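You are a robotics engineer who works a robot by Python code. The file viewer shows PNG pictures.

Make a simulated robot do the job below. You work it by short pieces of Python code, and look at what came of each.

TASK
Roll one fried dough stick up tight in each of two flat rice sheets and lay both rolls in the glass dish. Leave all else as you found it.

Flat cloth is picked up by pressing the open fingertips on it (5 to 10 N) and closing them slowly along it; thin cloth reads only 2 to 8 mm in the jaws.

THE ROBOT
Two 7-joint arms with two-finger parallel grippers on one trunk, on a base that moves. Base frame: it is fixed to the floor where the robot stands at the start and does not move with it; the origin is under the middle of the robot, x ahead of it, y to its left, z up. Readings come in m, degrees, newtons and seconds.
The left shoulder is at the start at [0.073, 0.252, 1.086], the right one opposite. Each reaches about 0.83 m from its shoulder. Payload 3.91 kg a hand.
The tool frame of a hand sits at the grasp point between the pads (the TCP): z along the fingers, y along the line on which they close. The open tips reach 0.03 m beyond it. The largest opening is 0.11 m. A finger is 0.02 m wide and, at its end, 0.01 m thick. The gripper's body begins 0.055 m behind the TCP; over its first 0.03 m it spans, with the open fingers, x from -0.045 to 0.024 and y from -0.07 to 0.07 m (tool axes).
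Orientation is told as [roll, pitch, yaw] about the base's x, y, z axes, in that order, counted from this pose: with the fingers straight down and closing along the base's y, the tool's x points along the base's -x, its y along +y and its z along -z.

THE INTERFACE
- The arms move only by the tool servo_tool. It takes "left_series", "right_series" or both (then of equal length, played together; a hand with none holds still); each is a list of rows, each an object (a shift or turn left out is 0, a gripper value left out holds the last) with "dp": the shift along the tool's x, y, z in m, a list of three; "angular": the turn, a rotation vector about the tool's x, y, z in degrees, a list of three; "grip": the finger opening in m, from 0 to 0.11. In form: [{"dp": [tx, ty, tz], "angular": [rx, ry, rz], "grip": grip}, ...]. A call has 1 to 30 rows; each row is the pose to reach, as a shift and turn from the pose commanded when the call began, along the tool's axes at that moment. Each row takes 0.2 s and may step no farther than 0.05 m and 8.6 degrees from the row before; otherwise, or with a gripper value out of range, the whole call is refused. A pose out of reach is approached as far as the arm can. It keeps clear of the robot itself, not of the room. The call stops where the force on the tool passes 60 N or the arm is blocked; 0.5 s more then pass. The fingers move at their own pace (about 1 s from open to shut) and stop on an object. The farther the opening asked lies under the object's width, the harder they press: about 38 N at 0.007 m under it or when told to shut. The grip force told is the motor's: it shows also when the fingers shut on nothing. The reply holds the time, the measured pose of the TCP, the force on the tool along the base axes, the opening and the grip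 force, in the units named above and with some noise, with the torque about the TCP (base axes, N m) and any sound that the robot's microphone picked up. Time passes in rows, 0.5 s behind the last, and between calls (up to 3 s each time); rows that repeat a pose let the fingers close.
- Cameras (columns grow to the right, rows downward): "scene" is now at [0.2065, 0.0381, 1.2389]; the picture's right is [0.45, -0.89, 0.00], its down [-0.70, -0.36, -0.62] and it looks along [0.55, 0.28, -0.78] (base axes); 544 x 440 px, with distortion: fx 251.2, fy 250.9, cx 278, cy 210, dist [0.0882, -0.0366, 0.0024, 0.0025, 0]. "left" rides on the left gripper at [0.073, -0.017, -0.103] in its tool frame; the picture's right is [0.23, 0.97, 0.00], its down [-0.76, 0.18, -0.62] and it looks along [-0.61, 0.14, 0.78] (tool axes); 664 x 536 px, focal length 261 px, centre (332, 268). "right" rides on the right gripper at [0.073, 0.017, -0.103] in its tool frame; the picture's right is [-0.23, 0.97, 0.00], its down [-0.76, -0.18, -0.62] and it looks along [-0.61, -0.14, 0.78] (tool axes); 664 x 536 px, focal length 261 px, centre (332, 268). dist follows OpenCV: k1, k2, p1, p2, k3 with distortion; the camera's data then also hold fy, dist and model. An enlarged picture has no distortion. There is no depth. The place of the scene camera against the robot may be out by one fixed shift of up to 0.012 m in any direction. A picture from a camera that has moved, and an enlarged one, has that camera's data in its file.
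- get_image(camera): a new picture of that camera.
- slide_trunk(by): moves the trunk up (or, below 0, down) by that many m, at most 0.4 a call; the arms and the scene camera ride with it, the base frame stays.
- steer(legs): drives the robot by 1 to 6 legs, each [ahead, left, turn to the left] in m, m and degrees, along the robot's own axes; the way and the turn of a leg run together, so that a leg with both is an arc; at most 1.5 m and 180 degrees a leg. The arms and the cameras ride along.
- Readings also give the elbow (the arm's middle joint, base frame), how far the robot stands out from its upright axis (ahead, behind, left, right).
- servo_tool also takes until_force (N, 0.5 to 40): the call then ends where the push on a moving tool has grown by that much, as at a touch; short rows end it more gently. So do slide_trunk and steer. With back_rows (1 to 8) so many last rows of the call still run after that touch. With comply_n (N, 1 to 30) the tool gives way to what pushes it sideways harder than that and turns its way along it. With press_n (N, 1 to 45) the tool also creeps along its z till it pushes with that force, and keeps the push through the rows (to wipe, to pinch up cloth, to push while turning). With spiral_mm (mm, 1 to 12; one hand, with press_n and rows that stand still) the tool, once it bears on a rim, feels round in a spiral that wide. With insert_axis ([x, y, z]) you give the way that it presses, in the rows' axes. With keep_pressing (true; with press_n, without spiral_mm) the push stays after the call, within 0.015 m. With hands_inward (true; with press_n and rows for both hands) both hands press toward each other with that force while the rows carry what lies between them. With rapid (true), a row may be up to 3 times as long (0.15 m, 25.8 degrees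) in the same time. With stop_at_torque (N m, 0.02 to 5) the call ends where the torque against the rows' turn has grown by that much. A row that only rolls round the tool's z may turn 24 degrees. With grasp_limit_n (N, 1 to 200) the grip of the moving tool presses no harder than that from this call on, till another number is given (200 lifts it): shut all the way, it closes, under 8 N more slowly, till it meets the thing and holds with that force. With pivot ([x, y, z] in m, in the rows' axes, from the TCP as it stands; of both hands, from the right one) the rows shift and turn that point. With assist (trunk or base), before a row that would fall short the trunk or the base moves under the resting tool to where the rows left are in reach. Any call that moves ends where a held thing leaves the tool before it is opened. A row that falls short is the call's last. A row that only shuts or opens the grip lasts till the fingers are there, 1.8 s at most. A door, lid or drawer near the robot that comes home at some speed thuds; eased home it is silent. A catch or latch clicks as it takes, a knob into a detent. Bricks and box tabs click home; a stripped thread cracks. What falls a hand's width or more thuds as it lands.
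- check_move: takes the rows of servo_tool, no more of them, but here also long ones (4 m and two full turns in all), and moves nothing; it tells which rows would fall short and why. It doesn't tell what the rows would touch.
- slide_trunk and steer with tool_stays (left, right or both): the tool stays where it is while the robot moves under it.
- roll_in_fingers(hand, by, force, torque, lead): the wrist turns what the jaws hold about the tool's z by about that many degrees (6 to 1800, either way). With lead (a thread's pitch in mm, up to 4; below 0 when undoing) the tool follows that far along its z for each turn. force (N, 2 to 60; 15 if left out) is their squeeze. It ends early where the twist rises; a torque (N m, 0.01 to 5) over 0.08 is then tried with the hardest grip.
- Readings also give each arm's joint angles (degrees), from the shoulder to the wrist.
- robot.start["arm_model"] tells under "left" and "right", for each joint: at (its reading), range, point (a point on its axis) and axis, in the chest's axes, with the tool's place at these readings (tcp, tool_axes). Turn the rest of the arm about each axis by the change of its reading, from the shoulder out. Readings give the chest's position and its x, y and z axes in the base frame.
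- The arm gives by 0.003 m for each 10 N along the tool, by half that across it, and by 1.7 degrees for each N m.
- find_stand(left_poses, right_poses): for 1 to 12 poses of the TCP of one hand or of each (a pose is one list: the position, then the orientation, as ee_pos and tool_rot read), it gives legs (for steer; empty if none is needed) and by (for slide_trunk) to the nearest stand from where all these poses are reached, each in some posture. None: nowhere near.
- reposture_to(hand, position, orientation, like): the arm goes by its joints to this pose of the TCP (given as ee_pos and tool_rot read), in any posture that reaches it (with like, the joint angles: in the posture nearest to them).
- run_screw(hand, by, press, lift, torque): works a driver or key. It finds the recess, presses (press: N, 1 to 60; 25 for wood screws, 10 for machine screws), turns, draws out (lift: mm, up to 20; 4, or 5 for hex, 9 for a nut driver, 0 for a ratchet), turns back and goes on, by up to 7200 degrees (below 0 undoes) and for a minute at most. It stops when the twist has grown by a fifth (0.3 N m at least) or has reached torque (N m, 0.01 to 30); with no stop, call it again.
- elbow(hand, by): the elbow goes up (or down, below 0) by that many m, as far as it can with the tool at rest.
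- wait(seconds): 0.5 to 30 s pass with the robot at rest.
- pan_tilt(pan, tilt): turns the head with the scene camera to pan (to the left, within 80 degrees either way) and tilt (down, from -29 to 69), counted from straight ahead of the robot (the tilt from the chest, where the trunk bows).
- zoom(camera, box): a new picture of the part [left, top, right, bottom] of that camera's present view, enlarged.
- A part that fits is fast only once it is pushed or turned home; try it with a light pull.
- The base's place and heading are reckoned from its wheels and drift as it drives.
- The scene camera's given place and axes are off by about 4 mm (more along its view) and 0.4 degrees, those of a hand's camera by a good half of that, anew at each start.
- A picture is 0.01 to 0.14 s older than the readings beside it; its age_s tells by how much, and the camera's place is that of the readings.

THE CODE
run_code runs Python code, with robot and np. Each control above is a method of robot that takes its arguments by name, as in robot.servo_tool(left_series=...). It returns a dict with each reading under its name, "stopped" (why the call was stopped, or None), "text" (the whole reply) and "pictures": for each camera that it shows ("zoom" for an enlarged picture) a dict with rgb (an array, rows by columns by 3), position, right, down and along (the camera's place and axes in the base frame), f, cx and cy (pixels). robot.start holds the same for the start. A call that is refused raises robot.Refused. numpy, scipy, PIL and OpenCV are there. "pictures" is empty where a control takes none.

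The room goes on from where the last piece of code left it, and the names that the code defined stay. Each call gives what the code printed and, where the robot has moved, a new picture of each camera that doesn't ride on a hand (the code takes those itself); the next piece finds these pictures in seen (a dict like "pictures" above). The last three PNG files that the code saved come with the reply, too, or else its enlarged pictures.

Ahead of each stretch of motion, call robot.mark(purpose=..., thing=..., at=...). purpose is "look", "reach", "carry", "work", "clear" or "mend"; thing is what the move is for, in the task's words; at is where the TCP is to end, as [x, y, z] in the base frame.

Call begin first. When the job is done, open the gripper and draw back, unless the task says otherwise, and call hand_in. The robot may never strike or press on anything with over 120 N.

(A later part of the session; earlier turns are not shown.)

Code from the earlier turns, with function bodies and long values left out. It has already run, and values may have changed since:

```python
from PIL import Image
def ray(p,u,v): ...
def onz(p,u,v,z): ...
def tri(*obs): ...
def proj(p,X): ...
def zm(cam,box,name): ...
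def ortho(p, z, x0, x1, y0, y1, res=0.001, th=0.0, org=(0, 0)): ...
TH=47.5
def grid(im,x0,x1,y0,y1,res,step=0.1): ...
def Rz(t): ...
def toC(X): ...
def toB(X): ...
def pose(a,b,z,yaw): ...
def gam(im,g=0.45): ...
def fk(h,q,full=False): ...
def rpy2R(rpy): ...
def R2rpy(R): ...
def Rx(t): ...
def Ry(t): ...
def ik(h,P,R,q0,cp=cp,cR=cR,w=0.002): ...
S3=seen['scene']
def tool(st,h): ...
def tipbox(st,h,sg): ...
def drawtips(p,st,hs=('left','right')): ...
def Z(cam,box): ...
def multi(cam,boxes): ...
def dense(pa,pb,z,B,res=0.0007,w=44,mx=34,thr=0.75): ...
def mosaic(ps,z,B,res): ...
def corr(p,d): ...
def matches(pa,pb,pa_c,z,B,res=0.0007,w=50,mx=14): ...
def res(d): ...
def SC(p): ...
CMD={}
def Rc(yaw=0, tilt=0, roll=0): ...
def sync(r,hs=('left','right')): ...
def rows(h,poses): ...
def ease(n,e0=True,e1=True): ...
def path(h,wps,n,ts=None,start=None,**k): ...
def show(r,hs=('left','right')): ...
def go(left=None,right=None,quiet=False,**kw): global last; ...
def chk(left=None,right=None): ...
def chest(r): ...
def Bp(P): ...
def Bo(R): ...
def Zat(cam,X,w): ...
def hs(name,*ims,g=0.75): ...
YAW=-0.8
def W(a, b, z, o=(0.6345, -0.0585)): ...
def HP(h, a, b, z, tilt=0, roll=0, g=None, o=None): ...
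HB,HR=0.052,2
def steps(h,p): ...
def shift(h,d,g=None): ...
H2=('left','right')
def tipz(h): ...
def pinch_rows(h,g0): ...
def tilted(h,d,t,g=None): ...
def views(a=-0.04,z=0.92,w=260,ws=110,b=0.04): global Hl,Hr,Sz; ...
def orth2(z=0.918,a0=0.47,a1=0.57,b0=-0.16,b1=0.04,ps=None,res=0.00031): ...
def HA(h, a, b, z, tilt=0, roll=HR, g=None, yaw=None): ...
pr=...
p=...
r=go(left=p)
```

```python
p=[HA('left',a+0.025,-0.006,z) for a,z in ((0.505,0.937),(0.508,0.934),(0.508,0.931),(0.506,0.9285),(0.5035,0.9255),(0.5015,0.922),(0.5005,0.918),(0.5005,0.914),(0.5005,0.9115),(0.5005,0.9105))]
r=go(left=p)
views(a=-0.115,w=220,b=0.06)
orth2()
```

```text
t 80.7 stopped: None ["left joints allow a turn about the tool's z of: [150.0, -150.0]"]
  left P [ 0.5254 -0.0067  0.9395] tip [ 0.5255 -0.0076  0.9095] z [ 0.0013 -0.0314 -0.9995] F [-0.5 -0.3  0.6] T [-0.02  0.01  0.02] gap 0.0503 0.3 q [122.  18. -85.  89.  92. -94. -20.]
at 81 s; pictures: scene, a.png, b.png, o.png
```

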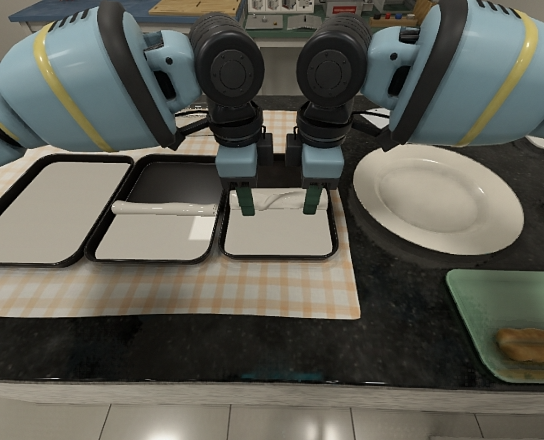

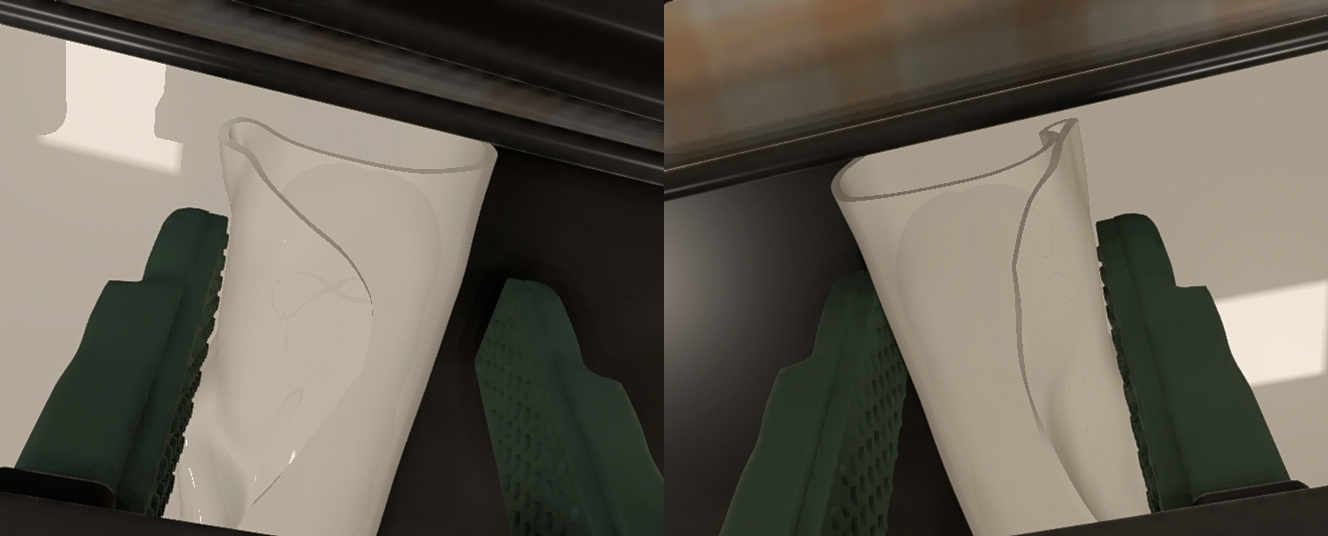

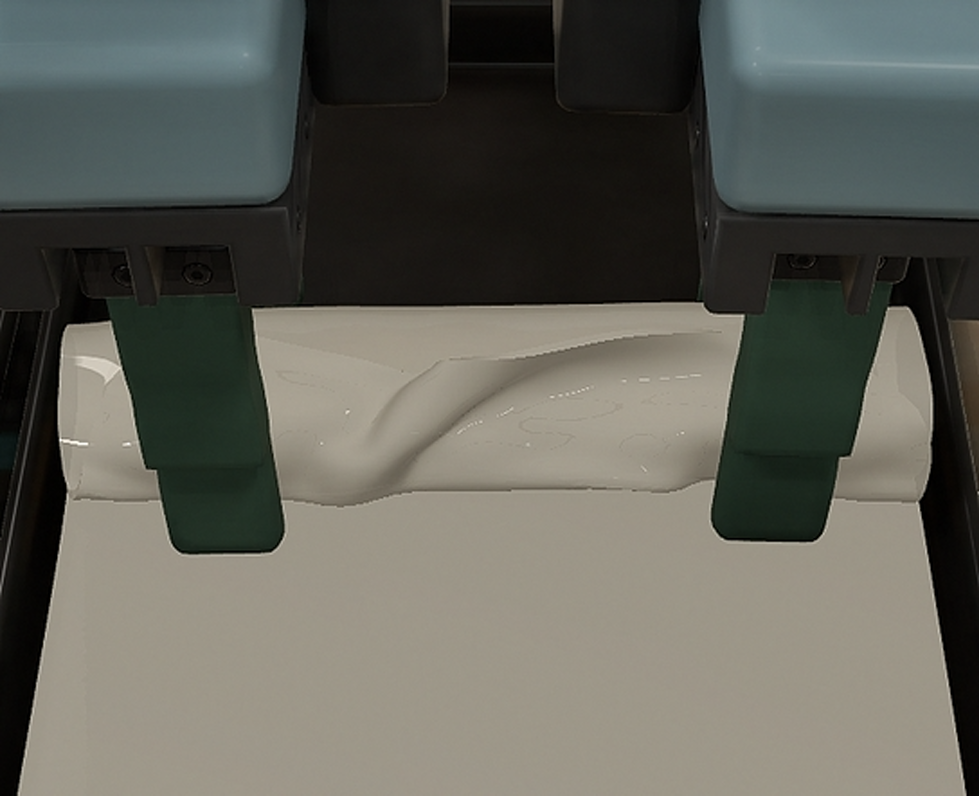

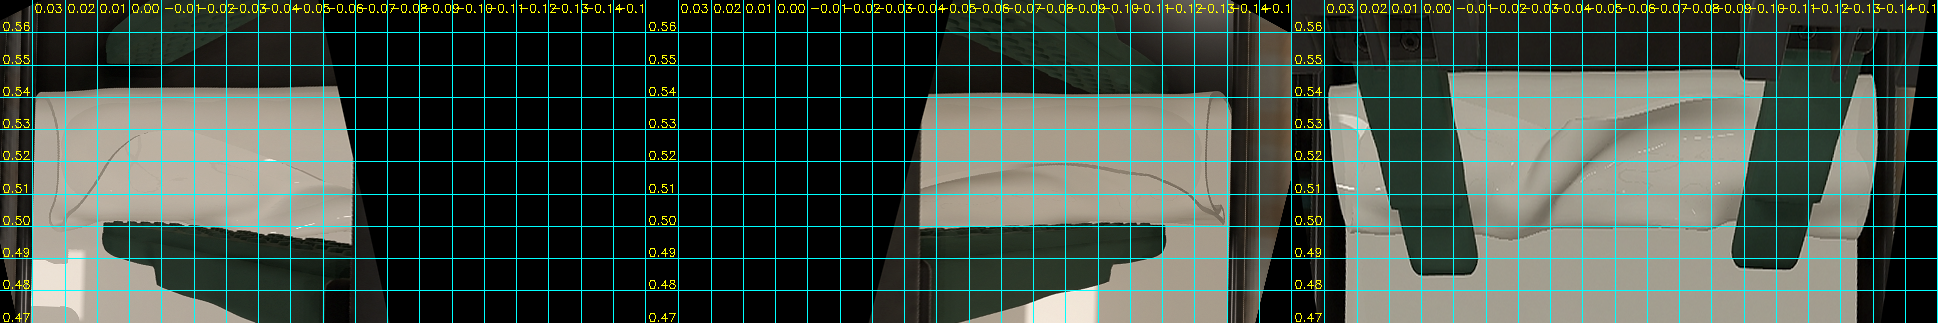

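```python
robot.mark(purpose='reach',thing='top of the roll',at=Bp(HA('right',0.538,-0.108,0.935)[0]))
BL,BR=-0.006,-0.108
def to_top(h,b,a_roll,a_end,first,zt=0.939):
    p=list(first)
    p+=path(h,[HA(h,a_roll,b,0.936,g=0.05),HA(h,a_roll+0.004,b,0.946,g=0.046),HA(h,a_end,b,0.945,g=0.012),HA(h,a_end,b,zt,g=0.012)],10,start=p[-1],ts=[0,1,1.6,3,3.6])
    return p
pl=to_top('left',BL,0.521,0.538,[HA('left',0.523,BL,0.9105,g=0.05),HA('left',0.521,BL,0.911,g=0.05)])
pr=to_top('right',BR,0.521,0.538,[HA('right',0.521,BR,0.911,g=0.05),HA('right',0.521,BR,0.911,g=0.05)])
r=go(left=pl,right=pr,grasp_limit_n=200)
views(a=-0.115,w=240,b=0.06)
orth2()
```

```text
t 83.7 stopped: None ["left joints allow a turn about the tool's z of: [150.0, -190.0]", "right joints allow a turn about the tool's z of: [150.0, -150.0]"]
  left P [ 0.5371 -0.0059  0.9687] tip [ 0.5371 -0.0069  0.9387] z [ 0.0011 -0.0349 -0.9994] F [-0.1 -0.1 -0.7] T [-0.01  0.01 -0.02] gap 0.0125 0.1 q [124.  17. -84.  85.  94. -96. -22.]
  right P [ 0.5367 -0.1094  0.9685] tip [ 0.5367 -0.1083  0.9385] z [-0.0032  0.0384 -0.9993] F [0.4 0.1 0. ] T [-0.03  0.03  0.  ] gap 0.0122 0.0 q [128.  21. -89.  88.  98. -92. -22.]
at 84 s; pictures: scene, a.png, b.png, o.png
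```

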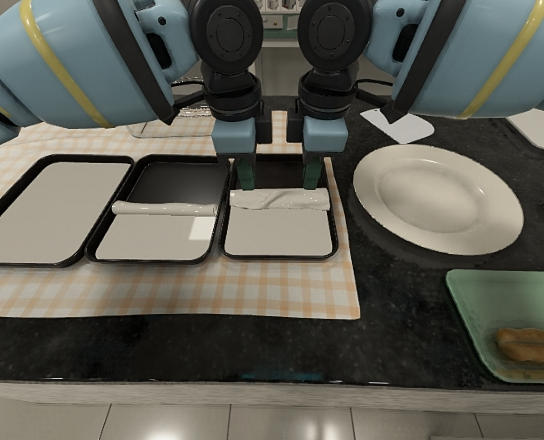

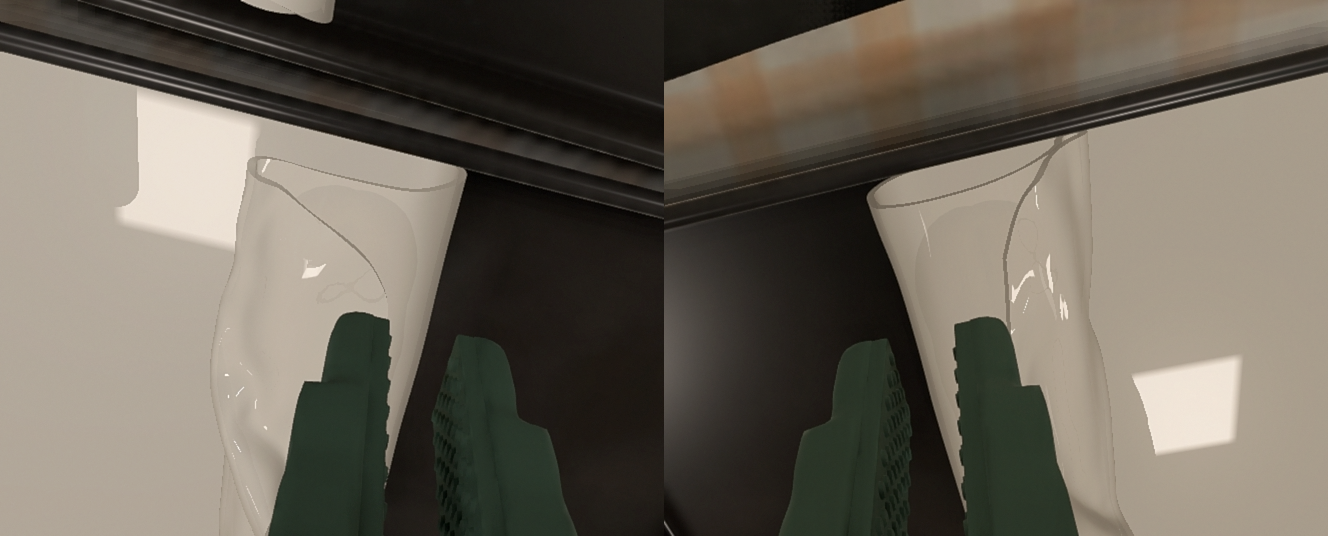

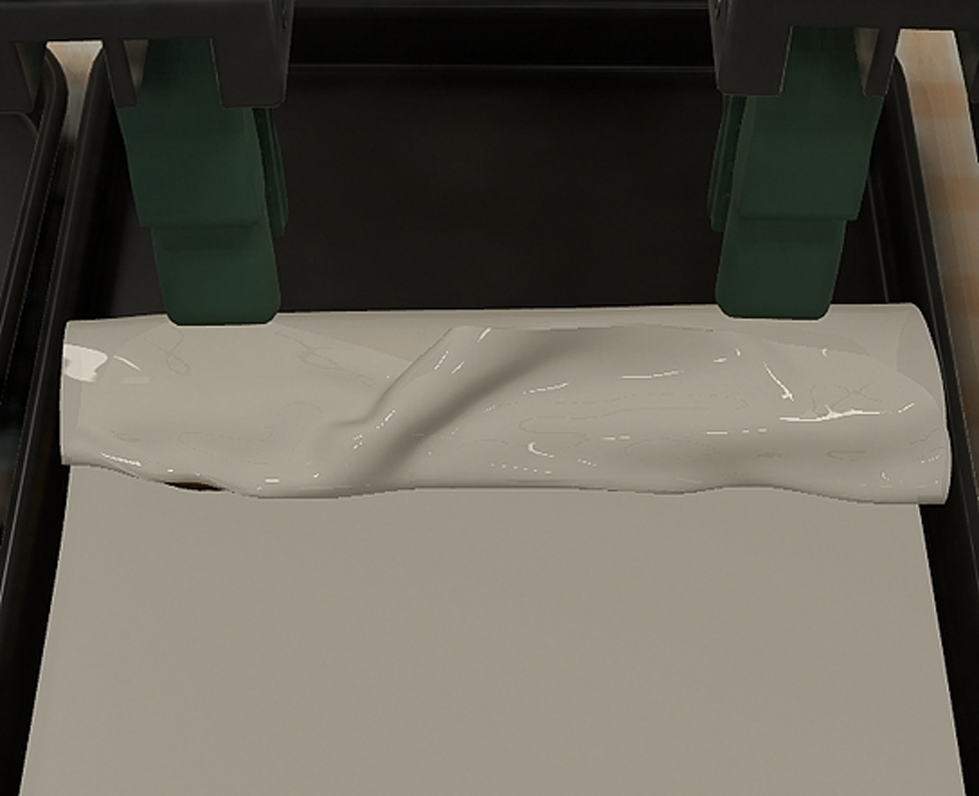

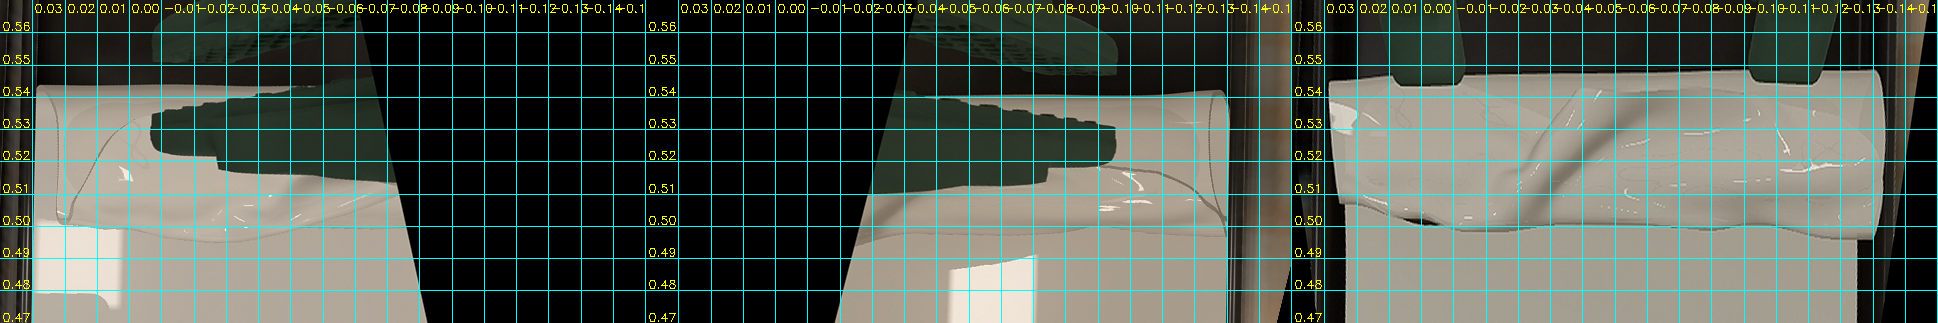

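```python
robot.mark(purpose='work',thing='roll the dough stick up in the rice sheet',at=Bp(HA('right',0.508,-0.108,0.94)[0]))
def drag(h,d,n,pre=4,dz=0.0,dz0=0.0):
    out=[shift(h,[0,0,dz0*min(1,(i+1)/2)]) for i in range(pre)]
    out+=[shift(h,[-d*s,0,dz0+dz*s]) for s in np.arange(1,n+1)/n]
    return out+[out[-1]]*2
r=go(**{h:drag(h,0.030,13,pre=5,dz0=-0.004,dz=0.003) for h in H2},press_n=3)
views(a=-0.125,w=240,b=0.06)
orth2(a0=0.45,a1=0.56)
```

```text
t 87.9 stopped: None ["left joints allow a turn about the tool's z of: [150.0, -150.0]", "right joints allow a turn about the tool's z of: [190.0, -150.0]"]
  left P [ 0.5069 -0.0059  0.9627] tip [ 0.507  -0.0069  0.9327] z [ 0.0028 -0.035  -0.9994] F [ 2.3 -0.2  2.1] T [ 0.03 -0.03 -0.03] gap 0.0123 0.0 q [123.  19. -83.  93.  93. -96. -16.]
  right P [ 0.5079 -0.1086  0.9609] tip [ 0.5079 -0.1074  0.9309] z [-0.0014  0.0384 -0.9993] F [ 2.3 -0.2  2.9] T [-0.02 -0.06 -0.01] gap 0.0122 0.1 q [127.  23. -89.  96.  97. -91. -17.]
at 88 s; pictures: scene, a.png, b.png, o.png
```

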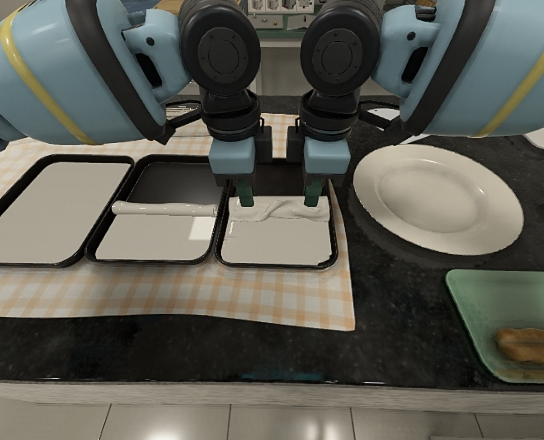

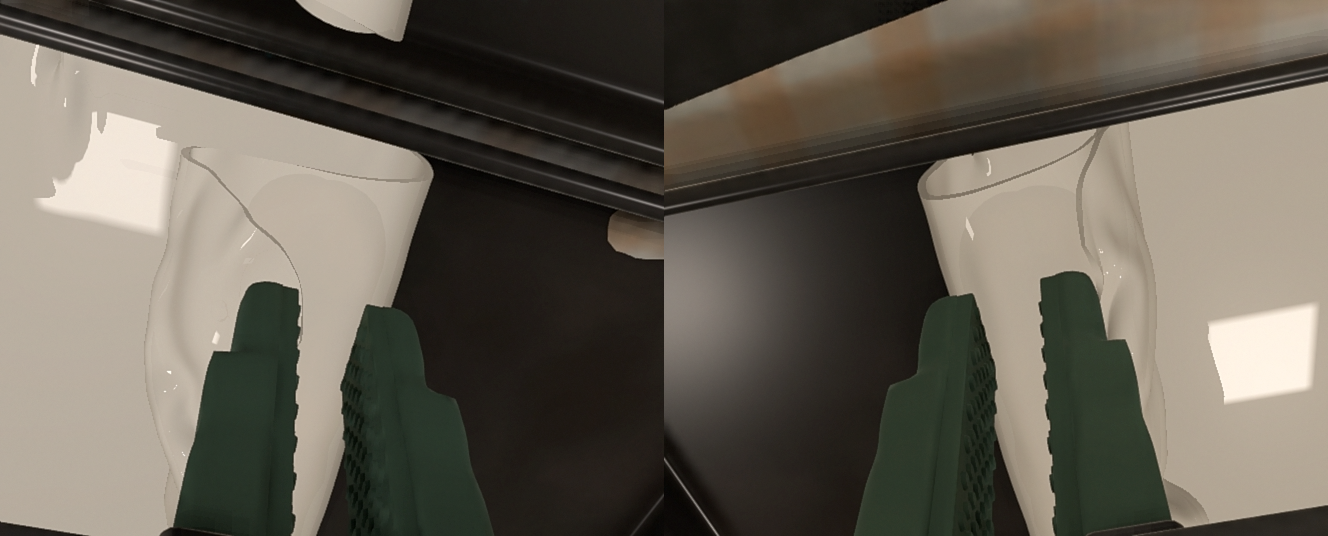

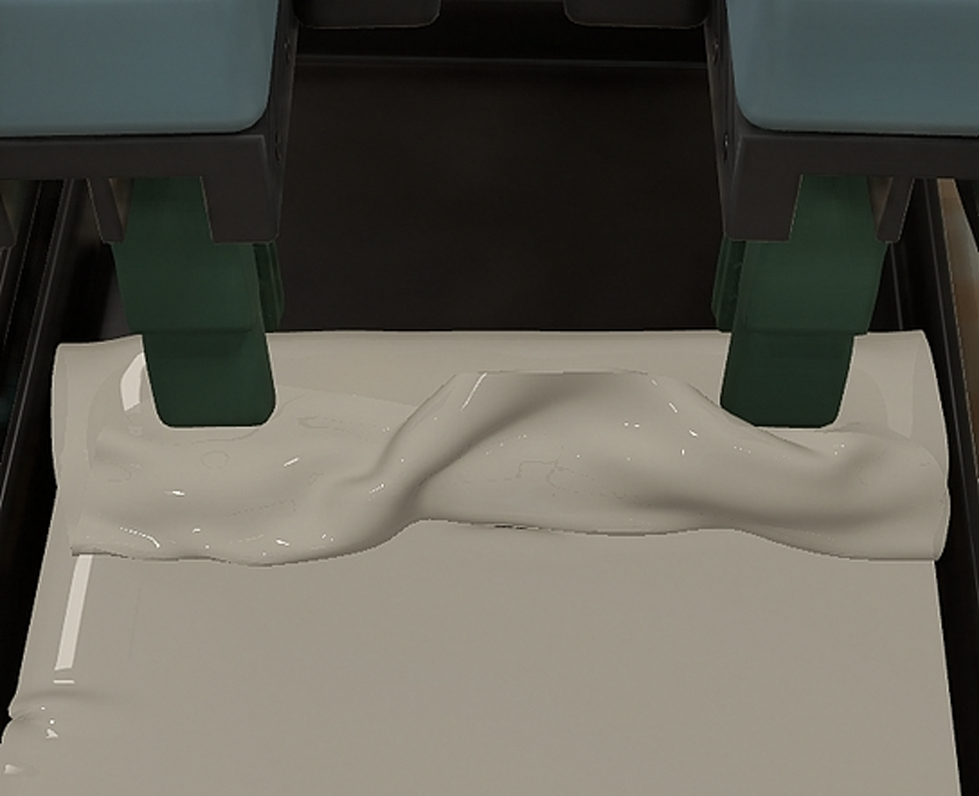

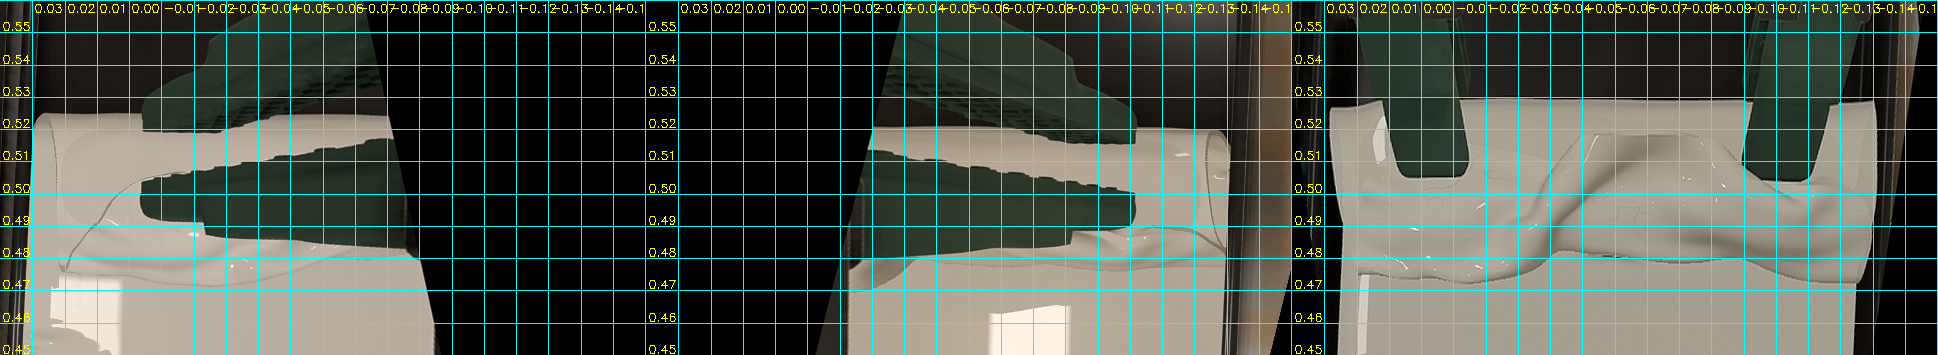

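```python
SF=SC(Z('scene',[195,145,385,340]));FL=robot.get_image(camera='left')['pictures']['left'];FR=robot.get_image(camera='right')['pictures']['right']
B=(0.30,0.68,-0.19,0.08)
Image.fromarray(np.hstack([grid(gam(ortho(p,0.907,*B,0.00055,TH),0.6),*B,0.00055,0.02) for p in (SC(S3),SF,FL,FR)])).save('o.png')
hs('a.png',FL,FR,SF)
```

```text
at 88 s; pictures: o.png, a.png
```

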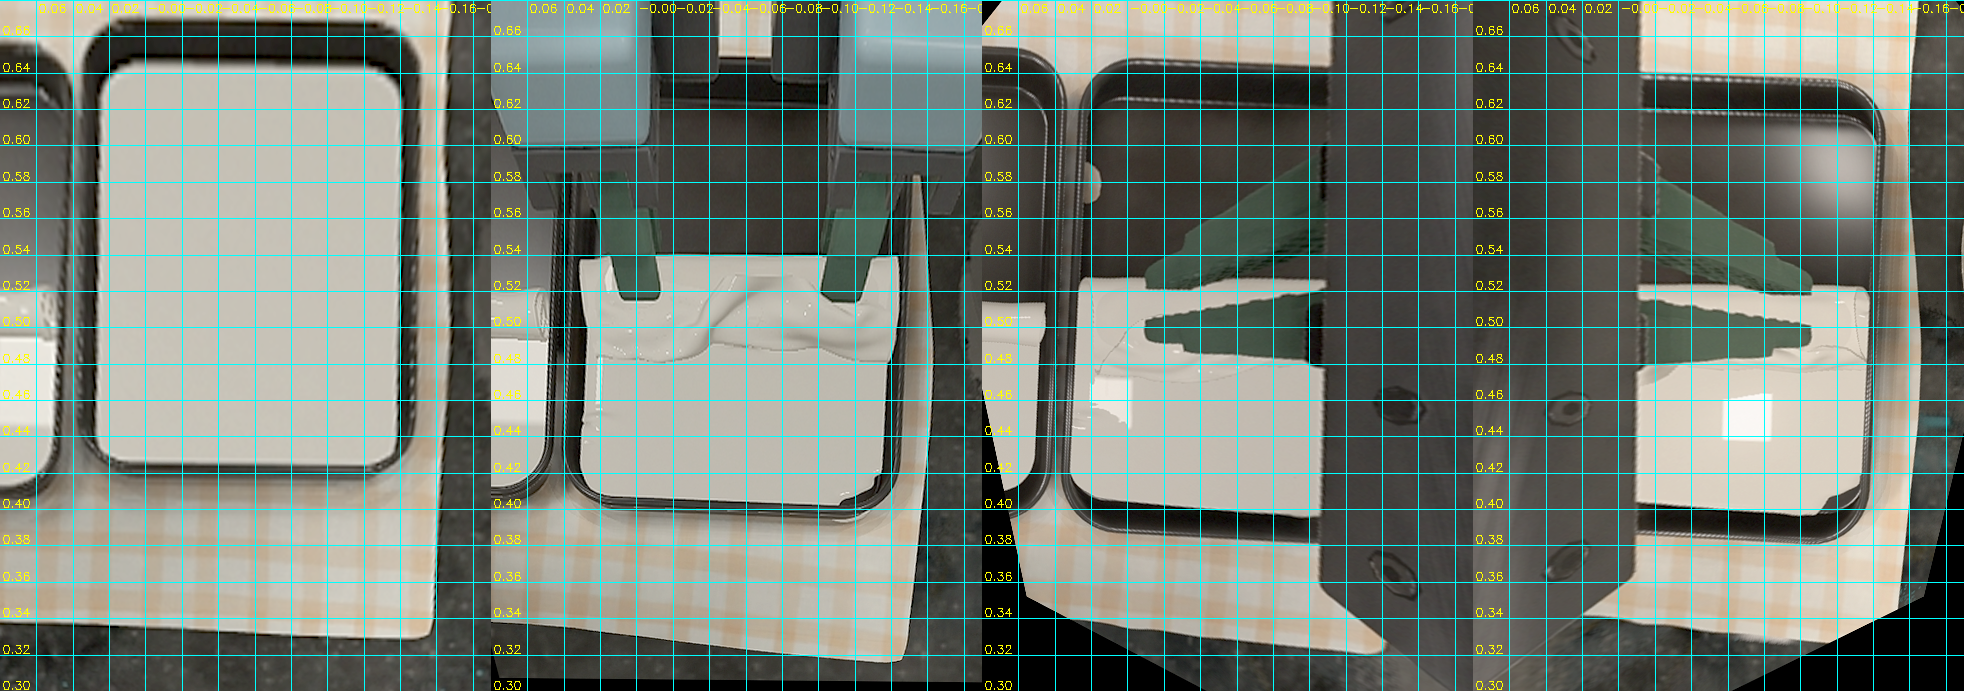

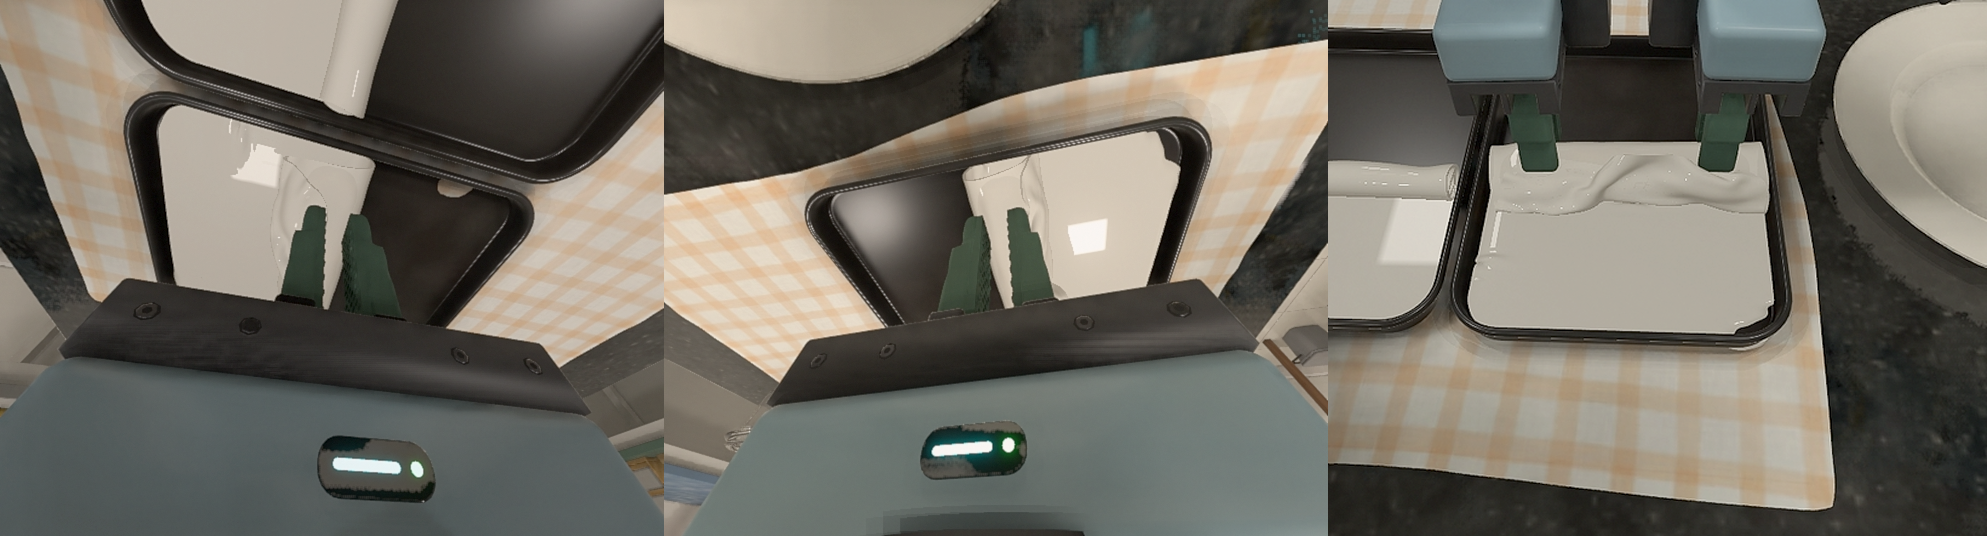

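```python
robot.mark(purpose='mend',thing='tray and tablecloth back in place',at=Bp(shift('right',[0.032,0,0])[0]))
r=go(**{h:drag(h,-0.032,12,pre=1) for h in H2},press_n=3)
def wide():
    global SF,FL,FR
    SF=SC(Z('scene',[195,145,385,340]));FL=robot.get_image(camera='left')['pictures']['left'];FR=robot.get_image(camera='right')['pictures']['right']
    B=(0.30,0.68,-0.19,0.08)
    Image.fromarray(np.hstack([grid(gam(ortho(p,0.907,*B,0.00055,TH),0.6),*B,0.00055,0.02) for p in (SC(S3),SF,FL,FR)])).save('o.png')
    hs('a.png',FL,FR,SF)
wide()
```

```text
t 91.2 stopped: None ["left joints allow a turn about the tool's z of: [150.0, -150.0]", "right joints allow a turn about the tool's z of: [220.0, -150.0]"]
  left P [ 0.5384 -0.0064  0.9625] tip [ 0.5384 -0.0074  0.9325] z [ 0.0012 -0.0332 -0.9994] F [0.2 0.3 3.6] T [ 0.02  0.03 -0.01] gap 0.0124 0.0 q [123.  17. -83.  85.  92. -96. -22.]
  right P [ 0.5391 -0.11    0.9592] tip [ 0.539  -0.1088  0.9292] z [-0.005   0.0384 -0.9992] F [-0.  -0.3  3.8] T [-0.    0.06  0.03] gap 0.0122 0.0 q [126.  21. -89.  88.  96. -92. -22.]
at 91 s; pictures: scene, o.png, a.png
```

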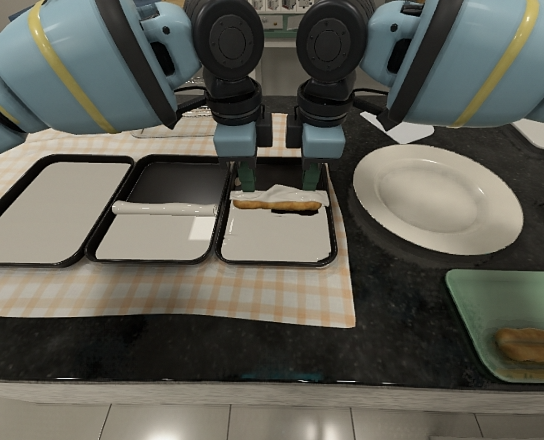

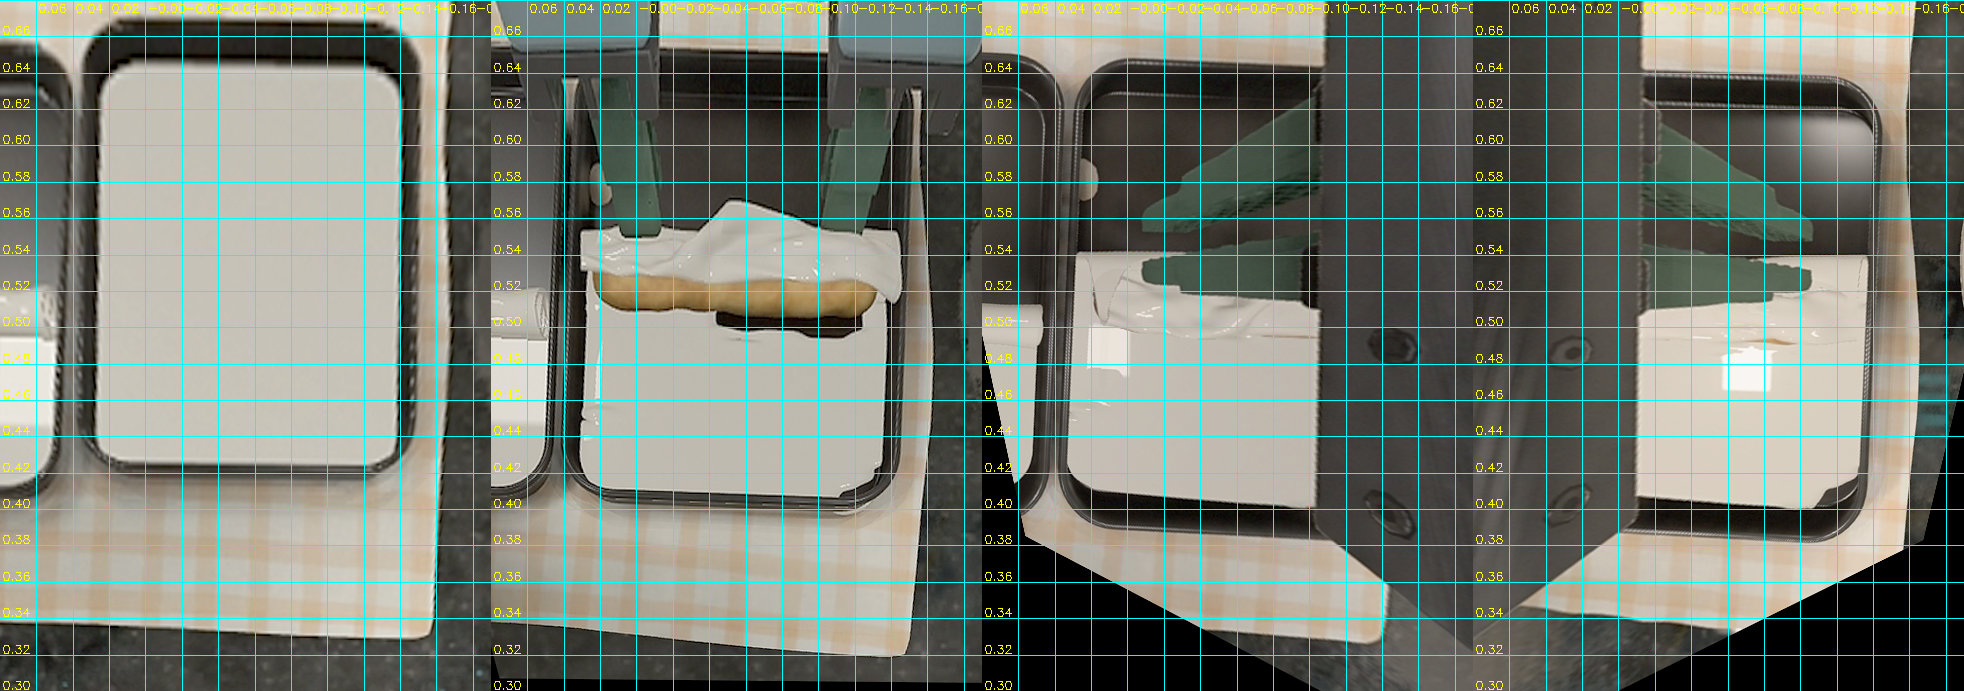

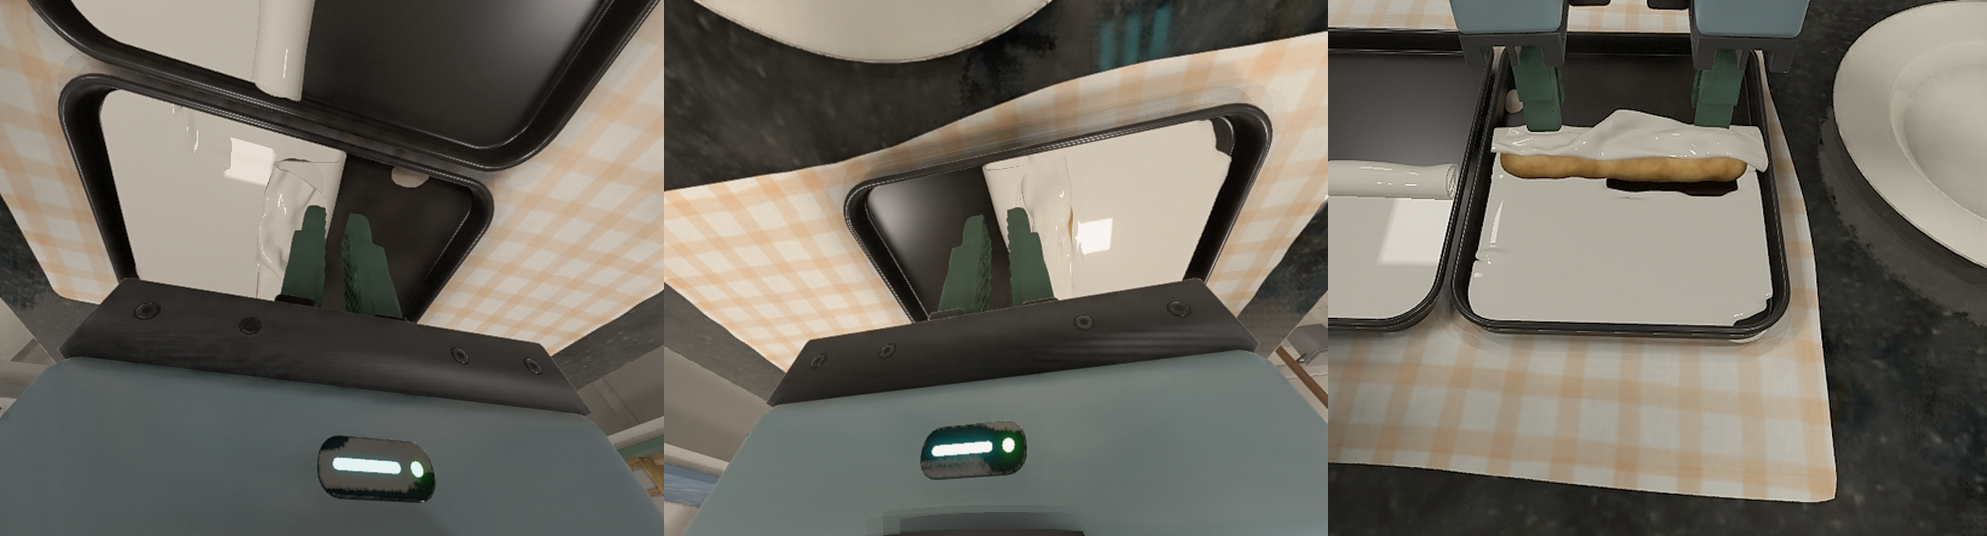

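```python
a=Zat('scene',[0.51,-0.07,0.907],100);b=Zat('scene',[0.41,-0.11,0.907],91);c=Zat('right',[0.50,-0.09,0.907],160);d=Zat('right',[0.41,-0.115,0.907],120)
e=Zat('left',[0.45,0.02,0.907],140);f=Zat('left',[0.58,0.015,0.907],140)
hs('a.png',a,c,g=0.6);hs('b.png',b,d,g=0.6);hs('c.png',e,f,g=0.6)
```

```text
at 91 s; pictures: a.png, b.png, c.png
```

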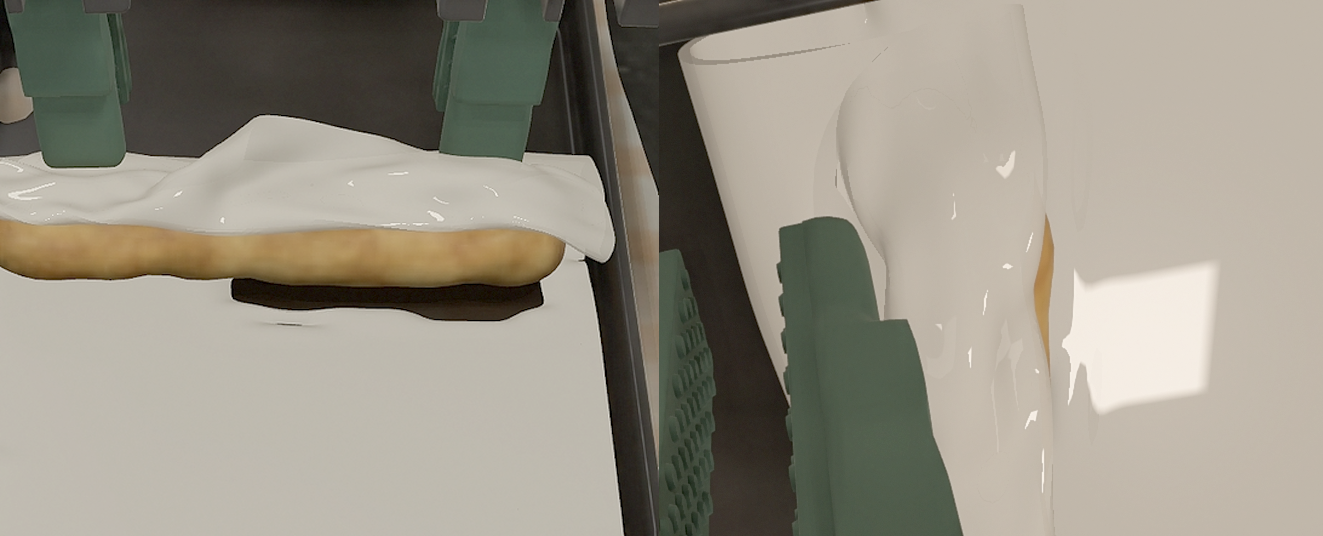

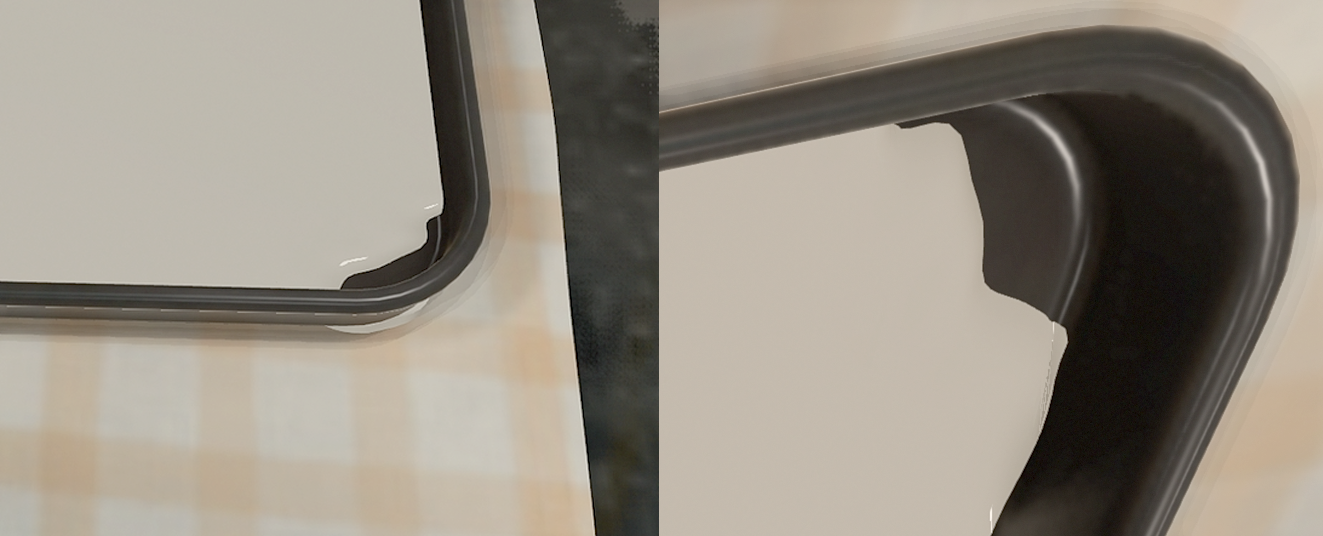

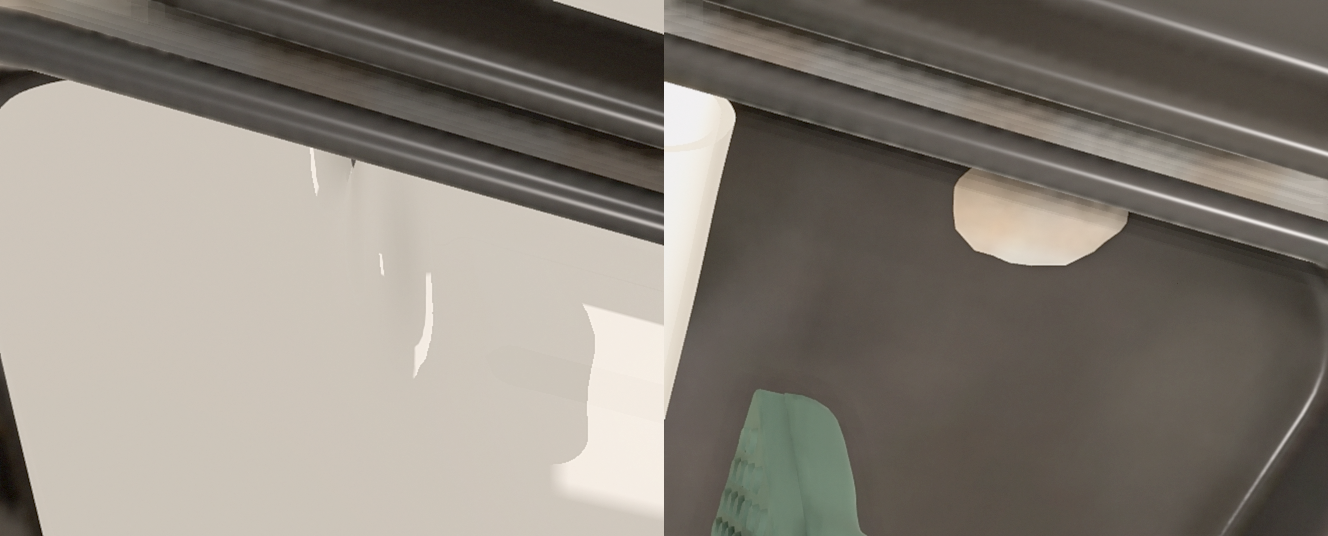

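```python
robot.mark(purpose='mend',thing='wrap the flap round the dough stick again',at=Bp(HA('right',0.529,BR,0.942)[0]))
for h in H2:
    P,R,g=CMD[h];CMD[h]=(P+np.array([0,0,-0.002]),R,g)
r=go(**{h:path(h,[HA(h,0.538,b,0.943,g=0.014),HA(h,0.531,b,0.944,g=0.05)],6) for h,b in (('left',BL),('right',BR))})
views(a=-0.115,w=240,b=0.06)
orth2(a0=0.46,a1=0.57)
```

```text
t 92.6 stopped: None ["left joints allow a turn about the tool's z of: [150.0, -190.0]", "right joints allow a turn about the tool's z of: [150.0, -150.0]"]
  left P [ 0.5324 -0.0046  0.9748] tip [ 0.5324 -0.0057  0.9448] z [ 0.0014 -0.0349 -0.9994] F [-1.2 -0.5 -0.3] T [0.02 0.02 0.01] gap 0.0506 0.0 q [124.  17. -82.  86.  93. -97. -21.]
  right P [ 0.5309 -0.1077  0.9755] tip [ 0.5311 -0.1066  0.9455] z [ 0.0058  0.0366 -0.9993] F [ 0.5 -0.4  0.2] T [ 0.01  0.01 -0.01] gap 0.0505 0.0 q [128.  21. -87.  89.  97. -93. -20.]
at 93 s; pictures: scene, a.png, b.png, o.png
```

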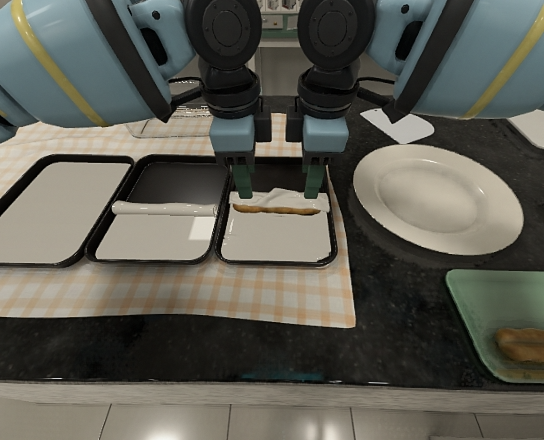

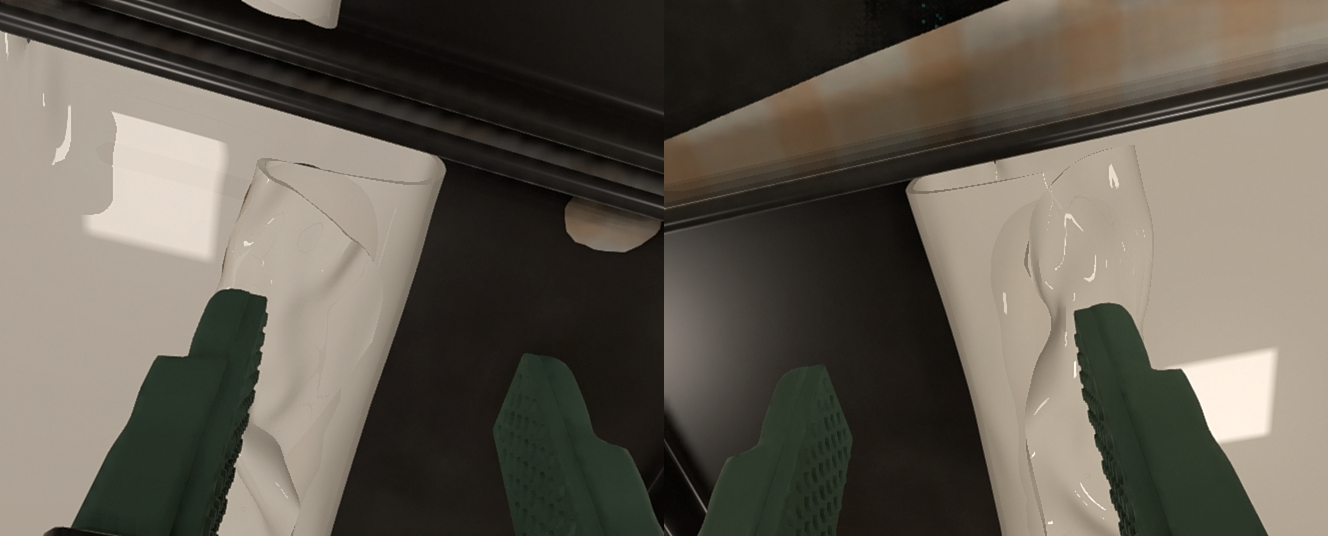

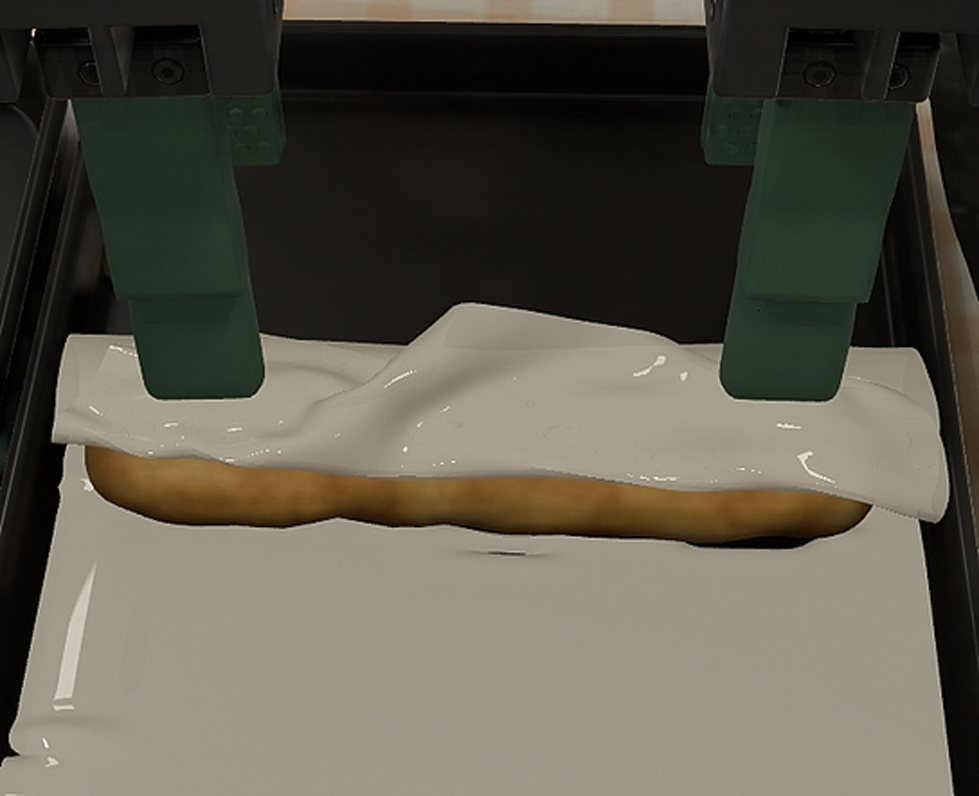

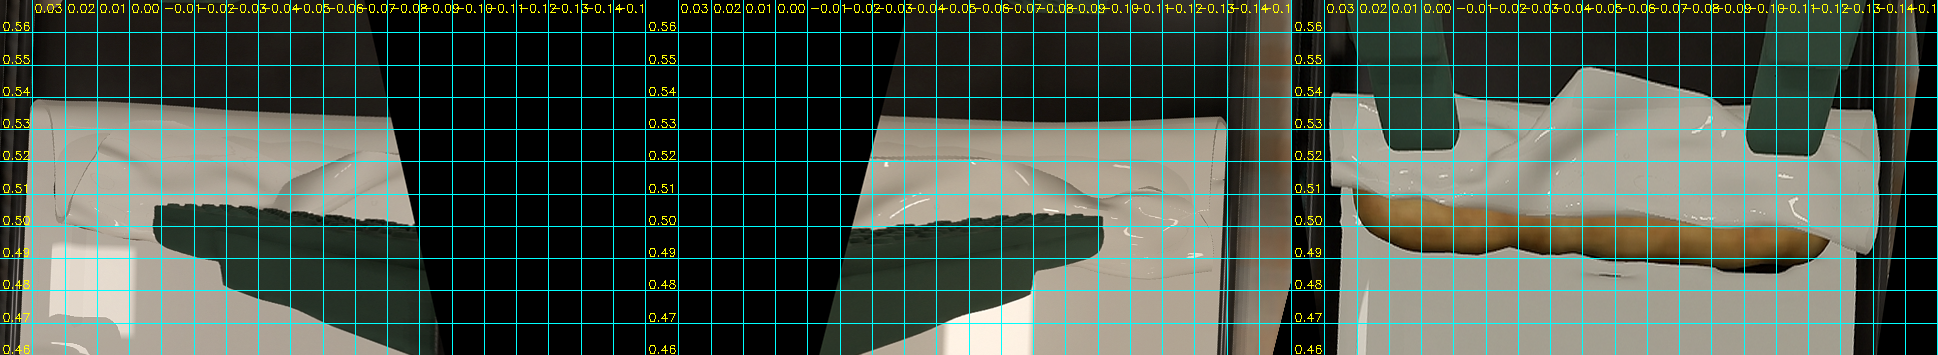

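```python
YAW=-3.0;BL,BR=-0.002,-0.105
robot.mark(purpose='work',thing='tuck the hem of the rice sheet round the dough stick',at=Bp(HA('right',0.51,BR,0.910)[0]))
def wipe(h,b,front):
    return [HA(h,front+d+0.025,b,z) for d,z in ((0.008,0.940),(0.007,0.935),(0.007,0.931),(0.005,0.9285),(0.0025,0.9255),(0.0005,0.922),(-0.0005,0.918),(-0.0005,0.914),(0.0,0.9115),(0.0,0.9105))]
r=go(left=wipe('left',BL,0.496),right=wipe('right',BR,0.4905))
views(a=-0.12,w=240,b=0.06)
orth2(a0=0.46,a1=0.57)
```

```text
t 94.9 stopped: None ["left joints allow a turn about the tool's z of: [150.0, -190.0]", "right joints allow a turn about the tool's z of: [190.0, -150.0]"]
  left P [0.5213 0.0002 0.9406] tip [ 0.5213 -0.0008  0.9106] z [ 0.     -0.0349 -0.9994] F [ 1.2 -1.   0.7] T [0. 0. 0.] gap 0.0501 0.0 q [120.  19. -83.  90.  91. -95. -21.]
  right P [ 0.5151 -0.1053  0.9406] tip [ 0.5152 -0.1042  0.9106] z [ 0.0055  0.0364 -0.9993] F [ 0.7  0.1 -0.2] T [0.01 0.02 0.03] gap 0.0505 0.1 q [124.  22. -89.  94.  94. -90. -15.]
at 95 s; pictures: scene, a.png, b.png, o.png
```

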